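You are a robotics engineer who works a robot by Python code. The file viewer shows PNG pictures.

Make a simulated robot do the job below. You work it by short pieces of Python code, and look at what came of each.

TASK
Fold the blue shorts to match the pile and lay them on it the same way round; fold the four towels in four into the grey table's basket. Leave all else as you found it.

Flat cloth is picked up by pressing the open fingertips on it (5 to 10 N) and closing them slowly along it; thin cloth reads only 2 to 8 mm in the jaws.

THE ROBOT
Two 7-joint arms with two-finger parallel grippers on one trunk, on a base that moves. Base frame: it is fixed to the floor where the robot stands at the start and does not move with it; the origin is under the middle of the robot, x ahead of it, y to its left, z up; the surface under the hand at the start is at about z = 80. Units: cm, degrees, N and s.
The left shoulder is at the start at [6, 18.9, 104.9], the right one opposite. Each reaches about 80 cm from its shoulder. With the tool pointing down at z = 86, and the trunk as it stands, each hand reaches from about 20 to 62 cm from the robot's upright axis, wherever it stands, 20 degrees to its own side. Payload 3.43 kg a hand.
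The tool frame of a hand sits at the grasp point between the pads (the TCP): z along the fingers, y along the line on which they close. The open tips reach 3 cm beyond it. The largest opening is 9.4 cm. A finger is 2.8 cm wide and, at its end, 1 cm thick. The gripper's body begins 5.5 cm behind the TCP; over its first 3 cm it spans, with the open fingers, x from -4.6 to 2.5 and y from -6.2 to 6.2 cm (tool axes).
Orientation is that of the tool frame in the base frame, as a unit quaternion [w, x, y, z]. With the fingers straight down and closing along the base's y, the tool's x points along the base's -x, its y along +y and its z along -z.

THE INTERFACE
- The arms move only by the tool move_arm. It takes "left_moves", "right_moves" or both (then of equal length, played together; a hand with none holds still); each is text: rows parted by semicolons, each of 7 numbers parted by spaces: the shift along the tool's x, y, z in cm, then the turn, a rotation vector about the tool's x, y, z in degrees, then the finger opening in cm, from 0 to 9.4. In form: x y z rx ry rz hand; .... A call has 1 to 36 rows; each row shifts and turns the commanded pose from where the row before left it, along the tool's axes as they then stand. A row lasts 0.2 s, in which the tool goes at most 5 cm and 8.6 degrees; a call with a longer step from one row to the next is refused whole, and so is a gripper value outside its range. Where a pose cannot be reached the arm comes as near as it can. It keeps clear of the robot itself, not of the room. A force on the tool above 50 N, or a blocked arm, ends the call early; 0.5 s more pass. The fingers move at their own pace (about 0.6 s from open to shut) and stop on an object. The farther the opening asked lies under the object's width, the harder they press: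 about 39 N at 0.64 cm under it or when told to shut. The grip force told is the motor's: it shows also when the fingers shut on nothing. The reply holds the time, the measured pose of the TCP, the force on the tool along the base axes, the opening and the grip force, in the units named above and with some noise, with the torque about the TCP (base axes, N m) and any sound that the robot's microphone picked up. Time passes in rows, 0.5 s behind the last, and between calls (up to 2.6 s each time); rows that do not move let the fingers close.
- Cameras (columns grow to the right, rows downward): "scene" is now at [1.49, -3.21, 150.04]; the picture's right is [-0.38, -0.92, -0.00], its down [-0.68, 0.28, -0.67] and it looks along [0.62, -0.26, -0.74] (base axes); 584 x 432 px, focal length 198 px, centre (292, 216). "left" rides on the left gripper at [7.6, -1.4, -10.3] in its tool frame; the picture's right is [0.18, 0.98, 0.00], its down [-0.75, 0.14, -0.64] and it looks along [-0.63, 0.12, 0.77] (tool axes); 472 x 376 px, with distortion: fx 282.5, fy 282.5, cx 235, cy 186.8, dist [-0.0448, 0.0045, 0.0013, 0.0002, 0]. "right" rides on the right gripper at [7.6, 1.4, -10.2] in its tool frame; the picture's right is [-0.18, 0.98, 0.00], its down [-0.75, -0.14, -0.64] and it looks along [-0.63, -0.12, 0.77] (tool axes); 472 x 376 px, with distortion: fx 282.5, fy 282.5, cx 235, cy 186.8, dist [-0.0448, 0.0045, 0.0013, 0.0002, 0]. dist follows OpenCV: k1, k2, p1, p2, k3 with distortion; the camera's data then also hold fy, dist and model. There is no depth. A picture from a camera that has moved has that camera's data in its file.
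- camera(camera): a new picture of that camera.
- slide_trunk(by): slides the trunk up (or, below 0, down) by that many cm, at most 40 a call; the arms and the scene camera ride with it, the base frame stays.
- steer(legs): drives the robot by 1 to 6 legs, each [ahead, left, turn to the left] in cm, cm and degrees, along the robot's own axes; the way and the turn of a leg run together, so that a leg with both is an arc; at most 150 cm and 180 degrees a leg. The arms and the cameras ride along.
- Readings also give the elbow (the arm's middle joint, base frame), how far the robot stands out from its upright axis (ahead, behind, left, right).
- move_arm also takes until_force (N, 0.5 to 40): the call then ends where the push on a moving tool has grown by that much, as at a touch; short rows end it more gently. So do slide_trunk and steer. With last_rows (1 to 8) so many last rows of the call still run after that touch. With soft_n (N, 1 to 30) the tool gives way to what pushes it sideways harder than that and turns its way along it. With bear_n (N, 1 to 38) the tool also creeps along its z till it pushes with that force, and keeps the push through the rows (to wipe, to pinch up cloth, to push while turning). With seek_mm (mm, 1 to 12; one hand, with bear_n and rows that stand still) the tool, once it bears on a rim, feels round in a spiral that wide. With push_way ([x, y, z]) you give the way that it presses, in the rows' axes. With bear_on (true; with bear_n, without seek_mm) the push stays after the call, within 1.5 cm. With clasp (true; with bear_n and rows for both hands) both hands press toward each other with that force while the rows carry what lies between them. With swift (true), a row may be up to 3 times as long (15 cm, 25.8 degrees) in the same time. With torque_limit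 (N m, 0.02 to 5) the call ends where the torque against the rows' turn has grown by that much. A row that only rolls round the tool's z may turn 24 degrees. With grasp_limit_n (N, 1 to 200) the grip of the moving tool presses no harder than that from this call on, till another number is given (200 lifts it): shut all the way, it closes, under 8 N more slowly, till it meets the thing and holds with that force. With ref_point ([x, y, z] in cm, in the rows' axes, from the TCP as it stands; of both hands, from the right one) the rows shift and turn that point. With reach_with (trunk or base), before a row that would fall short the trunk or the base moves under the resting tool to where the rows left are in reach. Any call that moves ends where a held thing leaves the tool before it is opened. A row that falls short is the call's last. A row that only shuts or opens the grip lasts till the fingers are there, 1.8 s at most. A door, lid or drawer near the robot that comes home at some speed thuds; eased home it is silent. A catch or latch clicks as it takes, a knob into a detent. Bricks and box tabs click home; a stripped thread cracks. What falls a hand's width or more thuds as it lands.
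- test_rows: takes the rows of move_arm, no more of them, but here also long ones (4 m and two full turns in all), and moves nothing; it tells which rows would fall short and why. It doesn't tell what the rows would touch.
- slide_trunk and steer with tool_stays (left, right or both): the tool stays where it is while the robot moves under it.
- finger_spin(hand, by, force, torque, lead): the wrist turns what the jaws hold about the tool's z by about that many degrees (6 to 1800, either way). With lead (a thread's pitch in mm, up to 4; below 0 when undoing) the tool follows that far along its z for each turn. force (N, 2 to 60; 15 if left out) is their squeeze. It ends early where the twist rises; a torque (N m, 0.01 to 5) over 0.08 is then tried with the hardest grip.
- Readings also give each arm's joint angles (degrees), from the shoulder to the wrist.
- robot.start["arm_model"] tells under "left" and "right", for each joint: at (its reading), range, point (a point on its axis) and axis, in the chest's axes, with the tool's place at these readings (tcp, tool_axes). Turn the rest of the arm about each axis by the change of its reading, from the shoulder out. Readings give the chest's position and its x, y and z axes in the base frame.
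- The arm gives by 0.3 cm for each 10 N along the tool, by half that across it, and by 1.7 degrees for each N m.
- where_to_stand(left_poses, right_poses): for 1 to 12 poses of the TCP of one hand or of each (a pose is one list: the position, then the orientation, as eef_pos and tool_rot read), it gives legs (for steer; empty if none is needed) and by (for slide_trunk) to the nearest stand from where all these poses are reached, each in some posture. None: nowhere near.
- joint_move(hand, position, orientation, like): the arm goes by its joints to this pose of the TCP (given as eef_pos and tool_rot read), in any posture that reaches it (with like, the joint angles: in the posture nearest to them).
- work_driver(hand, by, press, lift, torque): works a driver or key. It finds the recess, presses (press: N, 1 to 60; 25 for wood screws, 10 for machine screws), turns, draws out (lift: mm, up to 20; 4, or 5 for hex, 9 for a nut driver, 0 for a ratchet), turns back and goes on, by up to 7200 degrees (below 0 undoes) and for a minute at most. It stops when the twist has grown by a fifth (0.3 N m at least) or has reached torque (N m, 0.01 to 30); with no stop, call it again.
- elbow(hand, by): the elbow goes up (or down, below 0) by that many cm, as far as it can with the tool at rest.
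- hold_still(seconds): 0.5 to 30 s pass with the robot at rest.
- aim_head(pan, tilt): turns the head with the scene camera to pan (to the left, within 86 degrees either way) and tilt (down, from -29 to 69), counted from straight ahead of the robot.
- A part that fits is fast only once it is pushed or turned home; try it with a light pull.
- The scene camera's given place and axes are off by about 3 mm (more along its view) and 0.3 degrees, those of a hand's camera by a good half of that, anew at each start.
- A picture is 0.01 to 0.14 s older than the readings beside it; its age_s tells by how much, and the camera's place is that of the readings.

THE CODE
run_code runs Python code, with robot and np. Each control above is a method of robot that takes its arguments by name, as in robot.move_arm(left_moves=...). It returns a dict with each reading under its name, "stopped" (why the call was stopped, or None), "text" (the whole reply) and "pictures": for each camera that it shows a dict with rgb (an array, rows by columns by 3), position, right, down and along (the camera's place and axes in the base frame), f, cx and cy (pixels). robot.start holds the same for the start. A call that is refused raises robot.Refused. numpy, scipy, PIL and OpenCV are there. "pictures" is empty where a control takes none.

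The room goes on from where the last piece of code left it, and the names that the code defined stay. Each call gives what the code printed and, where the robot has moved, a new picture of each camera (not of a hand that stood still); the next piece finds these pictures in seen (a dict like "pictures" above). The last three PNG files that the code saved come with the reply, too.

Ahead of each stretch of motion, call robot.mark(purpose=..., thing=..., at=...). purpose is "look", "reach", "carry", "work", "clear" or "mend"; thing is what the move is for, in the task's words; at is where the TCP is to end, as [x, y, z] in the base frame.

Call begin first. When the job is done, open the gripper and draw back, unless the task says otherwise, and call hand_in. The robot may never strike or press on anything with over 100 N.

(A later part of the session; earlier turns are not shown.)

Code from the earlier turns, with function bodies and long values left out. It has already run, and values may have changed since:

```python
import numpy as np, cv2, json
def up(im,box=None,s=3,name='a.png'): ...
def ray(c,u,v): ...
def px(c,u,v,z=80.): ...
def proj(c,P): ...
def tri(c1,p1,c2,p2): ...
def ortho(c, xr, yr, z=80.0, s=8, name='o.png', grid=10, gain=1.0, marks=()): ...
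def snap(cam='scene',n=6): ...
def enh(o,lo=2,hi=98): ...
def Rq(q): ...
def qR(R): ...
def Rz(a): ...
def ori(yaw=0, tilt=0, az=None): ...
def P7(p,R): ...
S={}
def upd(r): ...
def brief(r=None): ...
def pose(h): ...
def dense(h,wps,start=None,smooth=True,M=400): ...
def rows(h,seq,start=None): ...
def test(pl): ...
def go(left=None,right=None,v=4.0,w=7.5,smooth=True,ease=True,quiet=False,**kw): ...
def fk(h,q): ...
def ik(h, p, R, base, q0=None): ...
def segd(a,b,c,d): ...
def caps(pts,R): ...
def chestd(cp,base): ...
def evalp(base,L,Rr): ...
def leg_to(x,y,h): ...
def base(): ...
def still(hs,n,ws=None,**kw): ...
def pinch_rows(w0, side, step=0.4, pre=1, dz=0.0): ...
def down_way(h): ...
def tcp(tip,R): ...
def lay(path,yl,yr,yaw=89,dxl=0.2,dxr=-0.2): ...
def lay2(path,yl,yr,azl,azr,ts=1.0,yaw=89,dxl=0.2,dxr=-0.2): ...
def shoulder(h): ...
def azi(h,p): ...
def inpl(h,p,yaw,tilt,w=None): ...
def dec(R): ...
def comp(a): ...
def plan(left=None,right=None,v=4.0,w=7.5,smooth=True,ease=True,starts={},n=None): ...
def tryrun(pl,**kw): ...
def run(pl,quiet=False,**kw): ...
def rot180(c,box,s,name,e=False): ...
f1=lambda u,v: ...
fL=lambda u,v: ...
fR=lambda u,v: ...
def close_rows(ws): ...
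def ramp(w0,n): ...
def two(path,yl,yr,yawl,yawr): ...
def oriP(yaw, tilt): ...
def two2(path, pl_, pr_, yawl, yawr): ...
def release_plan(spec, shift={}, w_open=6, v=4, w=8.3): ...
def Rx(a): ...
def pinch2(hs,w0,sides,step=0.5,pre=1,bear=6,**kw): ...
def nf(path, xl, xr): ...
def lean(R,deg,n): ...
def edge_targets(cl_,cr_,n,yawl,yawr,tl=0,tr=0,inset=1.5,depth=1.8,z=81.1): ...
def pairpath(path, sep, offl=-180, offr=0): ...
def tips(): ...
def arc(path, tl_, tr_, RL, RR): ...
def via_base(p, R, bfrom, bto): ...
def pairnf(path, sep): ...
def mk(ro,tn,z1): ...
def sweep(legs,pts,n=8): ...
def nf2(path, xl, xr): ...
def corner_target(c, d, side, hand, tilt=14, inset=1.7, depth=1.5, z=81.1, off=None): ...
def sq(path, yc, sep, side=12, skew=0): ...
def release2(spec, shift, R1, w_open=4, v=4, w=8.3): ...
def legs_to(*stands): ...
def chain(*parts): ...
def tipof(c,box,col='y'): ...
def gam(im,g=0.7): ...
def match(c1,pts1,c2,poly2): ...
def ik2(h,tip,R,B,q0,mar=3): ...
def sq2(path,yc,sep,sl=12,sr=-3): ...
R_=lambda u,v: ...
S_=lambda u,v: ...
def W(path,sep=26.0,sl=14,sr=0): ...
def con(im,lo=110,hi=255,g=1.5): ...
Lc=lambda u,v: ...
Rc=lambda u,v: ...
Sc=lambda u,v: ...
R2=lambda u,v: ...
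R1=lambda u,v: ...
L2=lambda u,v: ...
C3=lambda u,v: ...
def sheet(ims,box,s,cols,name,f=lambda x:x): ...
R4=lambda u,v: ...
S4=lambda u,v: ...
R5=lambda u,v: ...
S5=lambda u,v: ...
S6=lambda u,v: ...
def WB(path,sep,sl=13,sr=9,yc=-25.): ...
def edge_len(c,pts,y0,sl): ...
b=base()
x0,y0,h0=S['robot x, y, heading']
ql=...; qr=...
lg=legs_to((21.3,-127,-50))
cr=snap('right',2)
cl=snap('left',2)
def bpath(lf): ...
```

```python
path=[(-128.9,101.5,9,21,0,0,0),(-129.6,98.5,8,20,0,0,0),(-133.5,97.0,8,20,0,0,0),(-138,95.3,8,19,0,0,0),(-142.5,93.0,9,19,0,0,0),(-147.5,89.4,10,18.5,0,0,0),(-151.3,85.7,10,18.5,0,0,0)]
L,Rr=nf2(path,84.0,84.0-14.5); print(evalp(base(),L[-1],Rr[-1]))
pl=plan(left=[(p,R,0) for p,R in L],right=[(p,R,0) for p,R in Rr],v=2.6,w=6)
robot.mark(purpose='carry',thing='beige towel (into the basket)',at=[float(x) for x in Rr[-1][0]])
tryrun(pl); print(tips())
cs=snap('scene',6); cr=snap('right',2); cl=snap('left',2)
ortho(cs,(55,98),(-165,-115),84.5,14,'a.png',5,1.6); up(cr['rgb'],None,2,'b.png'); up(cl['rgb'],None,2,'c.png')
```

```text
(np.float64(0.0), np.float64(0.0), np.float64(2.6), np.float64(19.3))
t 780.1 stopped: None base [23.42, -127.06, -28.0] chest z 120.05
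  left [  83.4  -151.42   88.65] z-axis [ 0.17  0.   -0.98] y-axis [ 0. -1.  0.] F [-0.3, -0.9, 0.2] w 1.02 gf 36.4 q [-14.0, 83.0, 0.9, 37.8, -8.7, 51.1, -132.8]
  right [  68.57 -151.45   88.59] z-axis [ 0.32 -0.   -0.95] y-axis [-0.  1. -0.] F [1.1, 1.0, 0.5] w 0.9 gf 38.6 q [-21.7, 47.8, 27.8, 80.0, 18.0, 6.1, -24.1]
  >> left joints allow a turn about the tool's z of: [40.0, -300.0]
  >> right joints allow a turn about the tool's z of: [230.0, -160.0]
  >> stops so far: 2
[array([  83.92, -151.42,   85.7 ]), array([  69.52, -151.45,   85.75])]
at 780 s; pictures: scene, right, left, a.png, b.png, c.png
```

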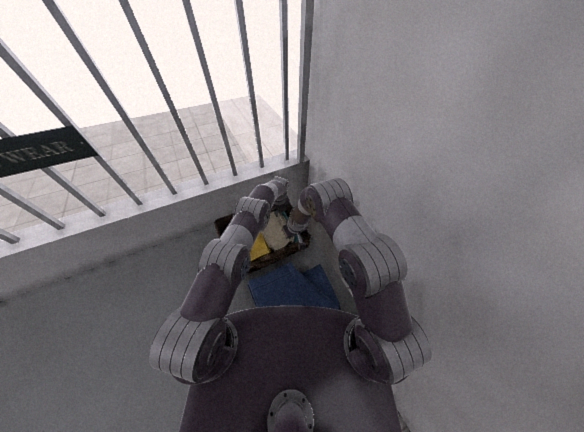

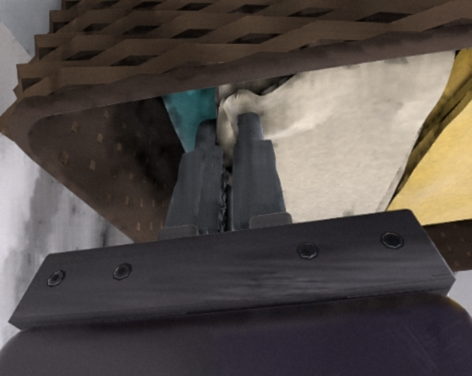

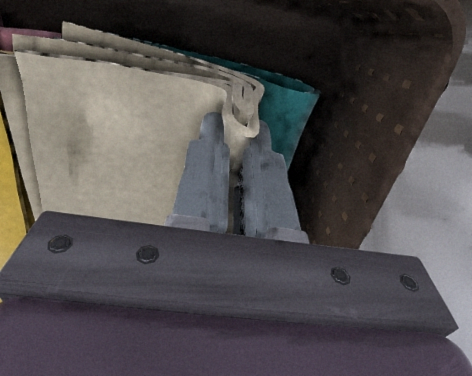

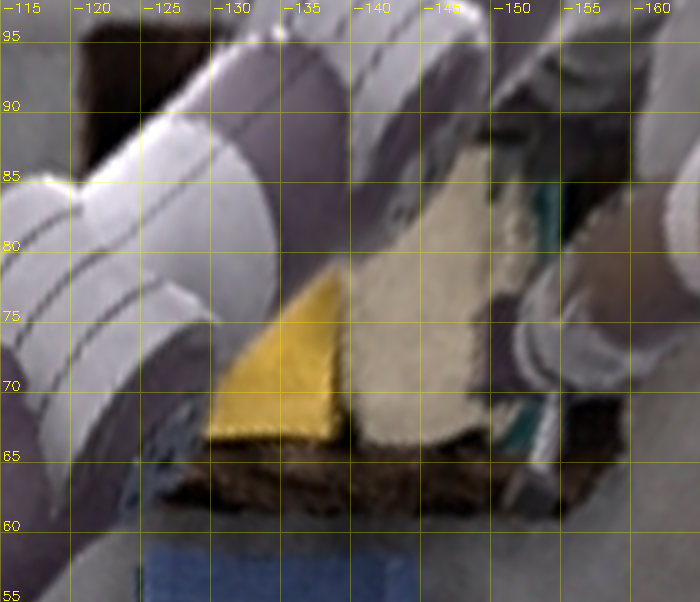

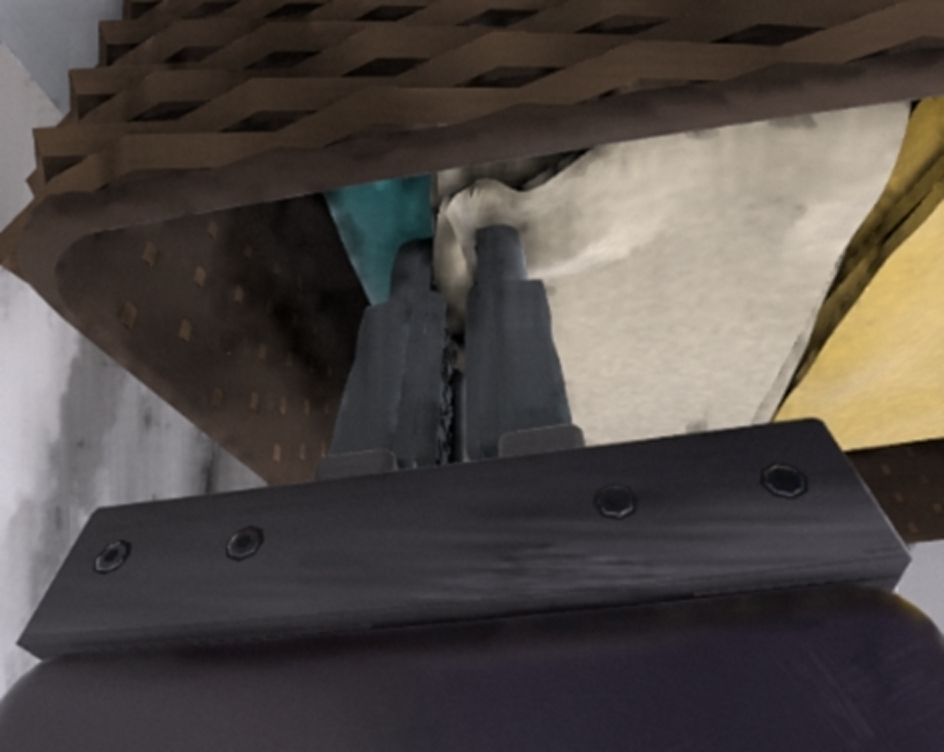

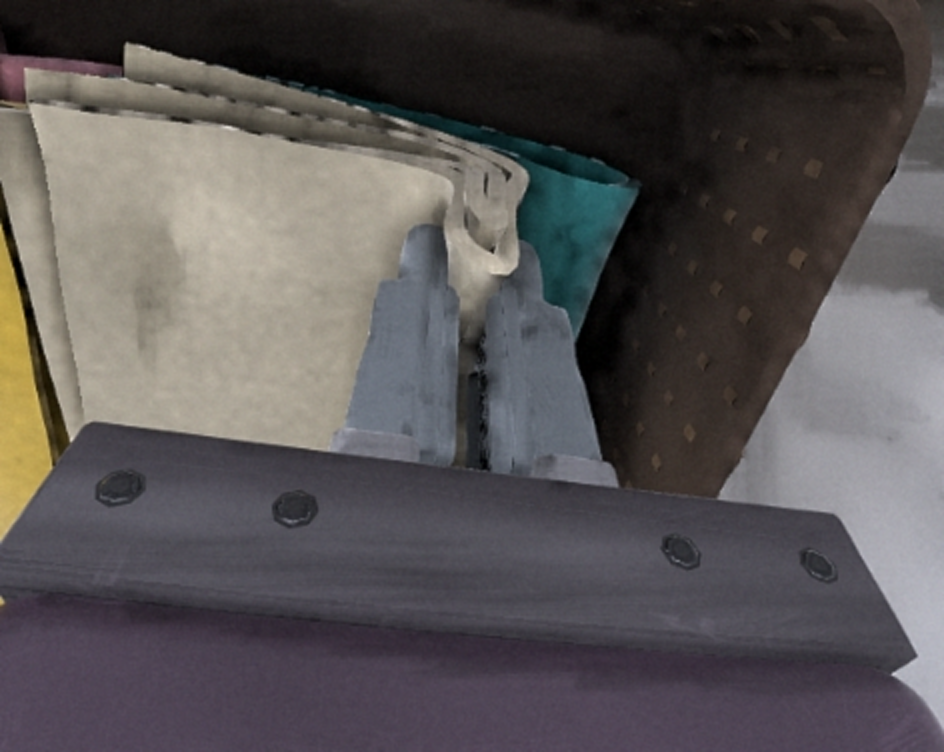

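```python
L1,R1_=nf2([(-152.3,91,12,19,0,0,0)],83.7,69.3); L2_,R2_=nf2([(-143,102,12,20,0,0,0)],82.5,67.0)
spec={'left':[(p,R,4) for p,R in L1+L2_],'right':[(p,R,4) for p,R in R1_+R2_]}
pl=release_plan(spec,{'left':[0,-1.5,0.3],'right':[0,-1.5,0.3]},w_open=3.9,v=3.2)
robot.mark(purpose='clear',thing='beige towel',at=[float(x) for x in R2_[-1][0]])
tryrun(pl); print(tips())
cs=snap('scene',6); cr=snap('right',3); cl=snap('left',3)
ortho(cl,(60,95),(-162,-118),85,20,'a.png',5,1.1); up(cr['rgb'],None,2,'b.png'); up(cl['rgb'],None,2,'c.png')
```

```text
t 783.6 stopped: None base [23.42, -127.06, -28.0] chest z 120.05
  left [  81.9  -142.94  104.96] z-axis [ 0.21  0.   -0.98] y-axis [ 0. -1.  0.] F [0.4, -1.3, 0.5] w 3.94 gf 0.1 q [-8.5, 43.8, 9.4, 72.9, -10.2, 44.6, -136.8]
  right [  66.02 -143.11  104.79] z-axis [ 0.34  0.   -0.94] y-axis [0. 1. 0.] F [0.8, 0.3, 0.4] w 3.91 gf 0.0 q [-33.3, 23.6, 21.1, 97.6, -6.1, 17.9, 10.7]
  >> left joints allow a turn about the tool's z of: [30.0, -300.0]
  >> right joints allow a turn about the tool's z of: [160.0, -180.0]
  >> stops so far: 2
[array([  82.53, -142.94,  102.03]), array([  67.04, -143.11,  101.97])]
at 784 s; pictures: scene, right, left, a.png, b.png, c.png
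```

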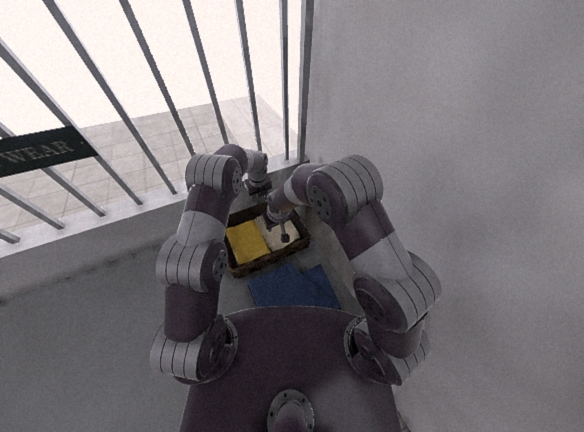

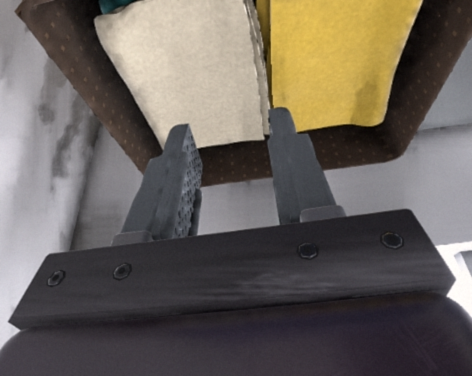

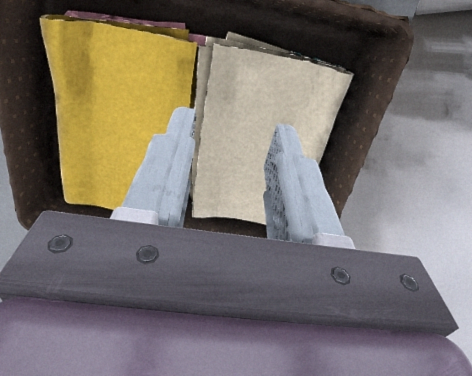

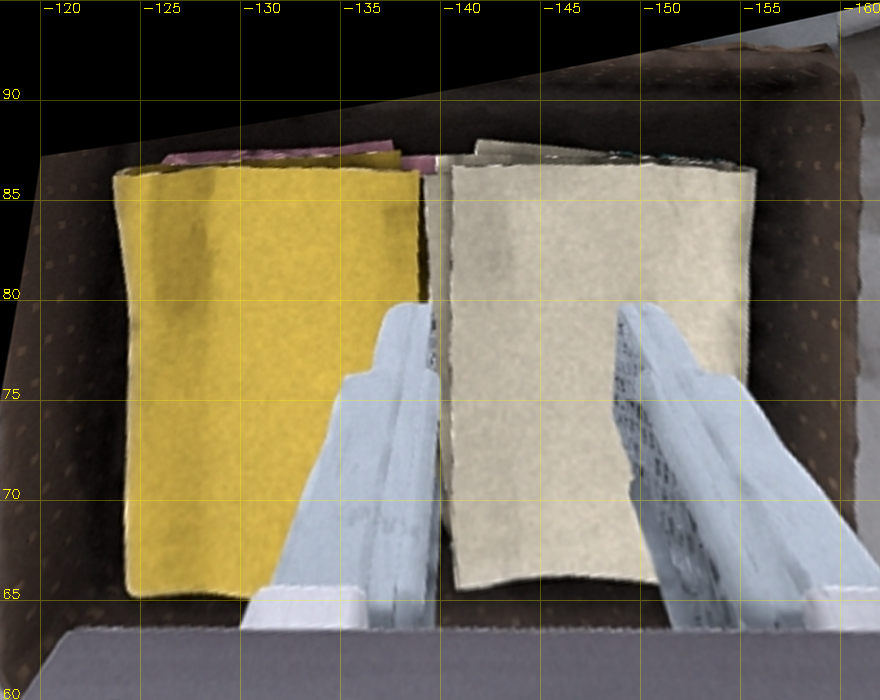

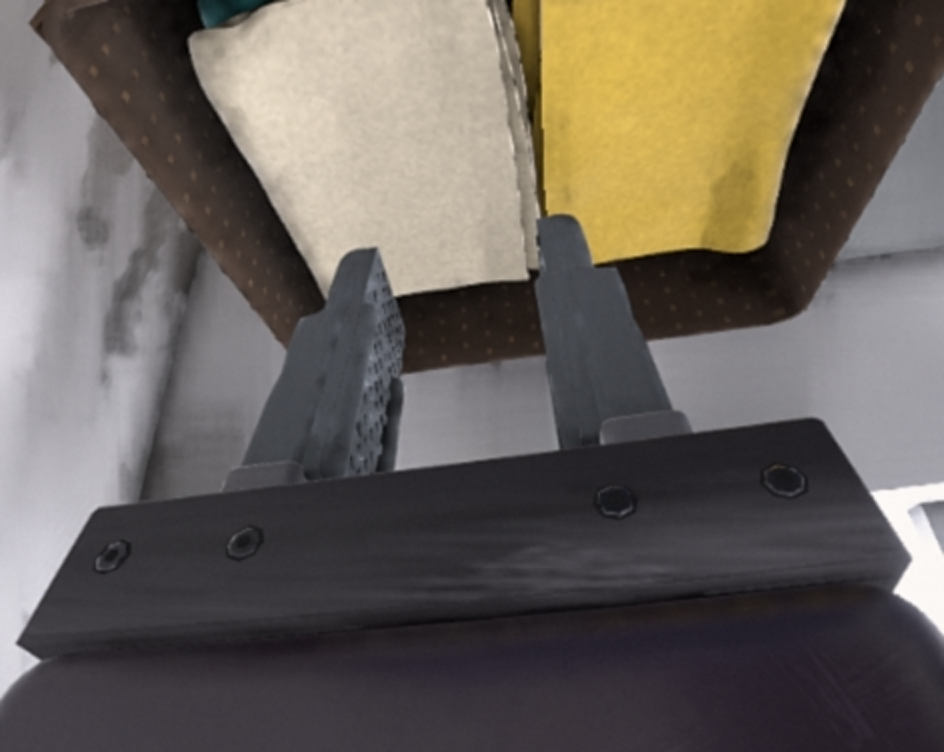

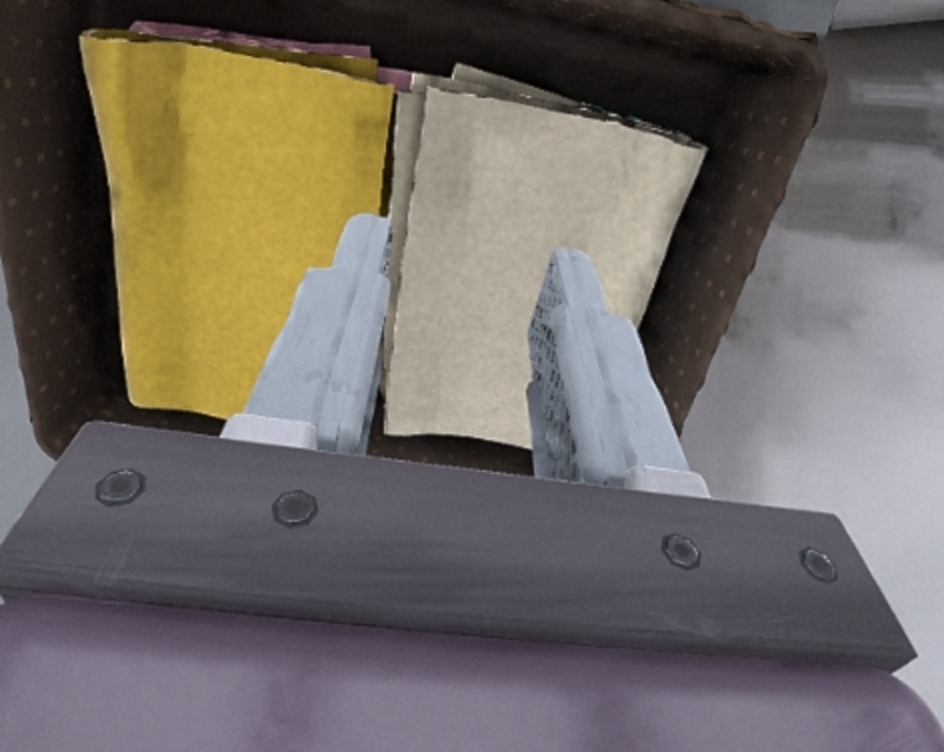

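```python
RLf=ori(-172,14,-15); RRf=ori(-4,16,-10)
pl=plan(left=[(tcp([70,-127,110],RLf),RLf,7)],right=[(tcp([55,-155,110],RRf),RRf,7)],v=3.5)
robot.mark(purpose='clear',thing='basket and shorts pile',at=[float(x) for x in pl['right'][-1][0]])
tryrun(pl)
cs=snap('scene',10); cr=snap('right',3); cl=snap('left',3)
up(gam(cs['rgb'],0.7),(200,180,380,330),6,'a.png'); up(cr['rgb'],None,2,'b.png'); up(cl['rgb'],None,2,'c.png')
```

```text
t 785.7 stopped: None base [23.42, -127.06, -28.0] chest z 120.07
  left [  69.27 -126.76  112.92] z-axis [ 0.23 -0.07 -0.97] y-axis [ 0.13 -0.99  0.1 ] F [0.7, -1.2, 0.2] w 7.04 gf 0.1 q [3.7, -0.1, 18.3, 118.0, -4.3, 29.9, -144.2]
  right [  54.09 -154.84  112.85] z-axis [ 0.28 -0.05 -0.96] y-axis [ 0.07  1.   -0.03] F [0.9, 0.4, 0.2] w 7.13 gf 0.1 q [-13.7, -0.4, 19.4, 117.7, 3.3, 26.9, -13.1]
  >> left joints allow a turn about the tool's z of: [20.0, -310.0]
  >> right joints allow a turn about the tool's z of: [180.0, -160.0]
  >> stops so far: 2
at 786 s; pictures: scene, right, left, a.png, b.png, c.png
```

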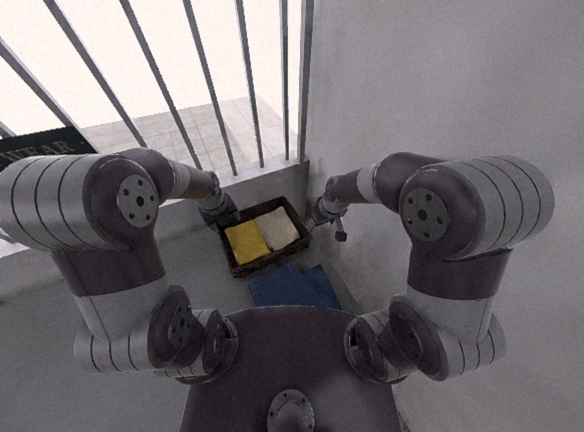

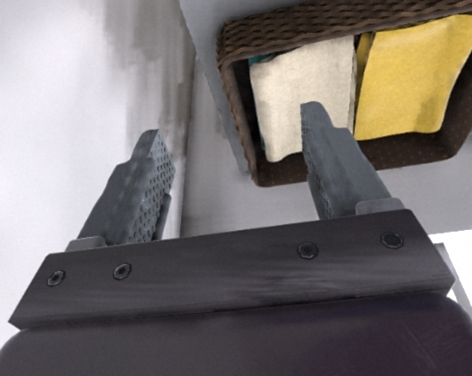

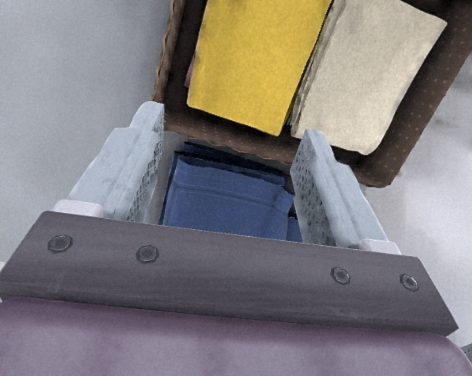

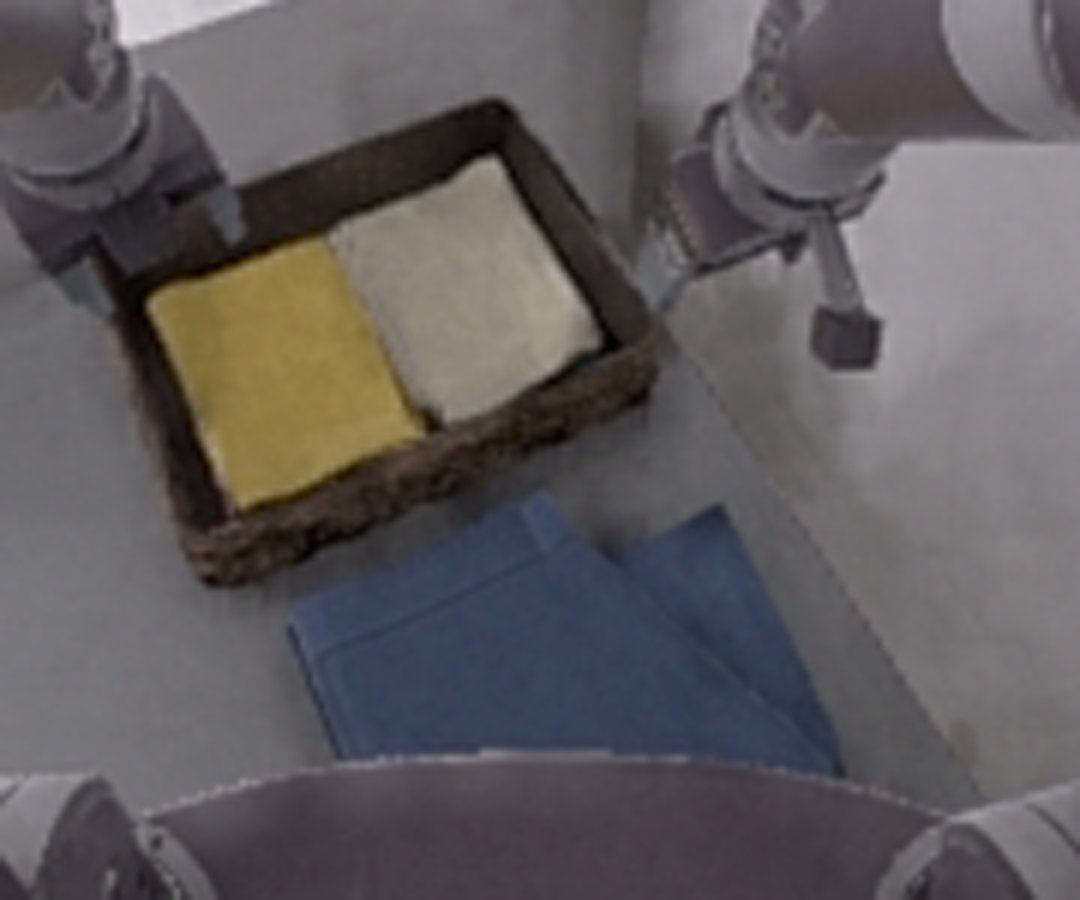

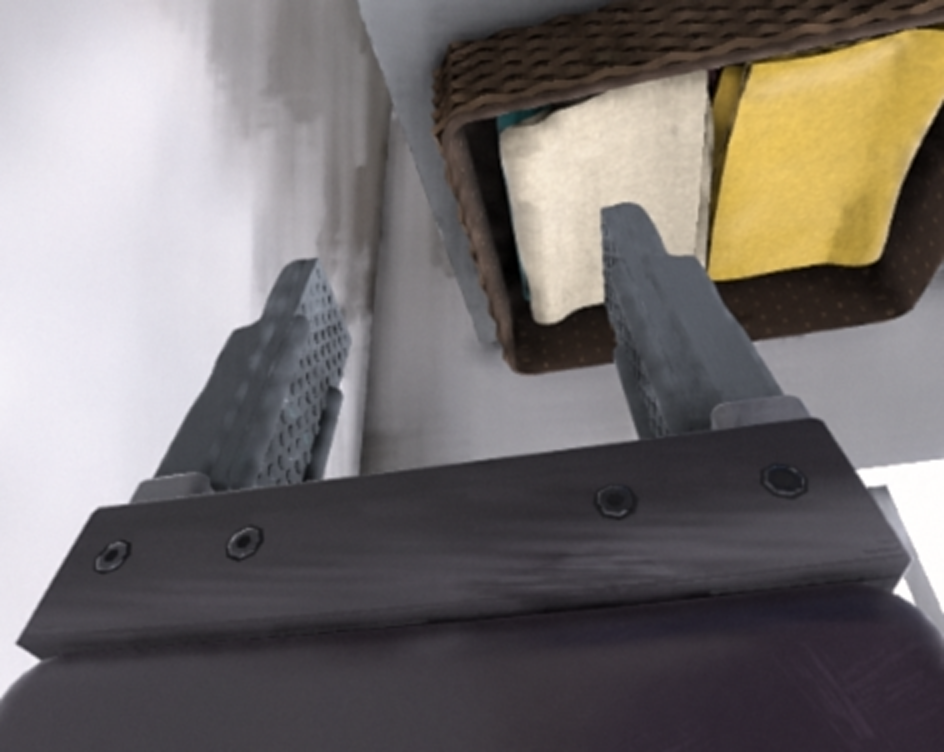

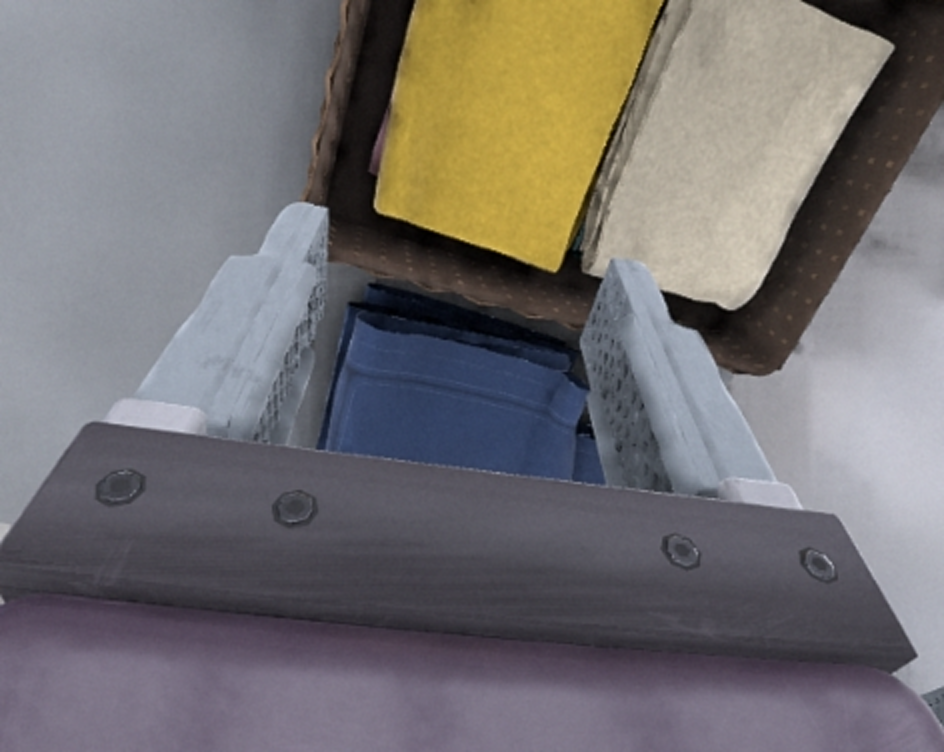

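Request:
hand_in()

```text
Handed in.
```

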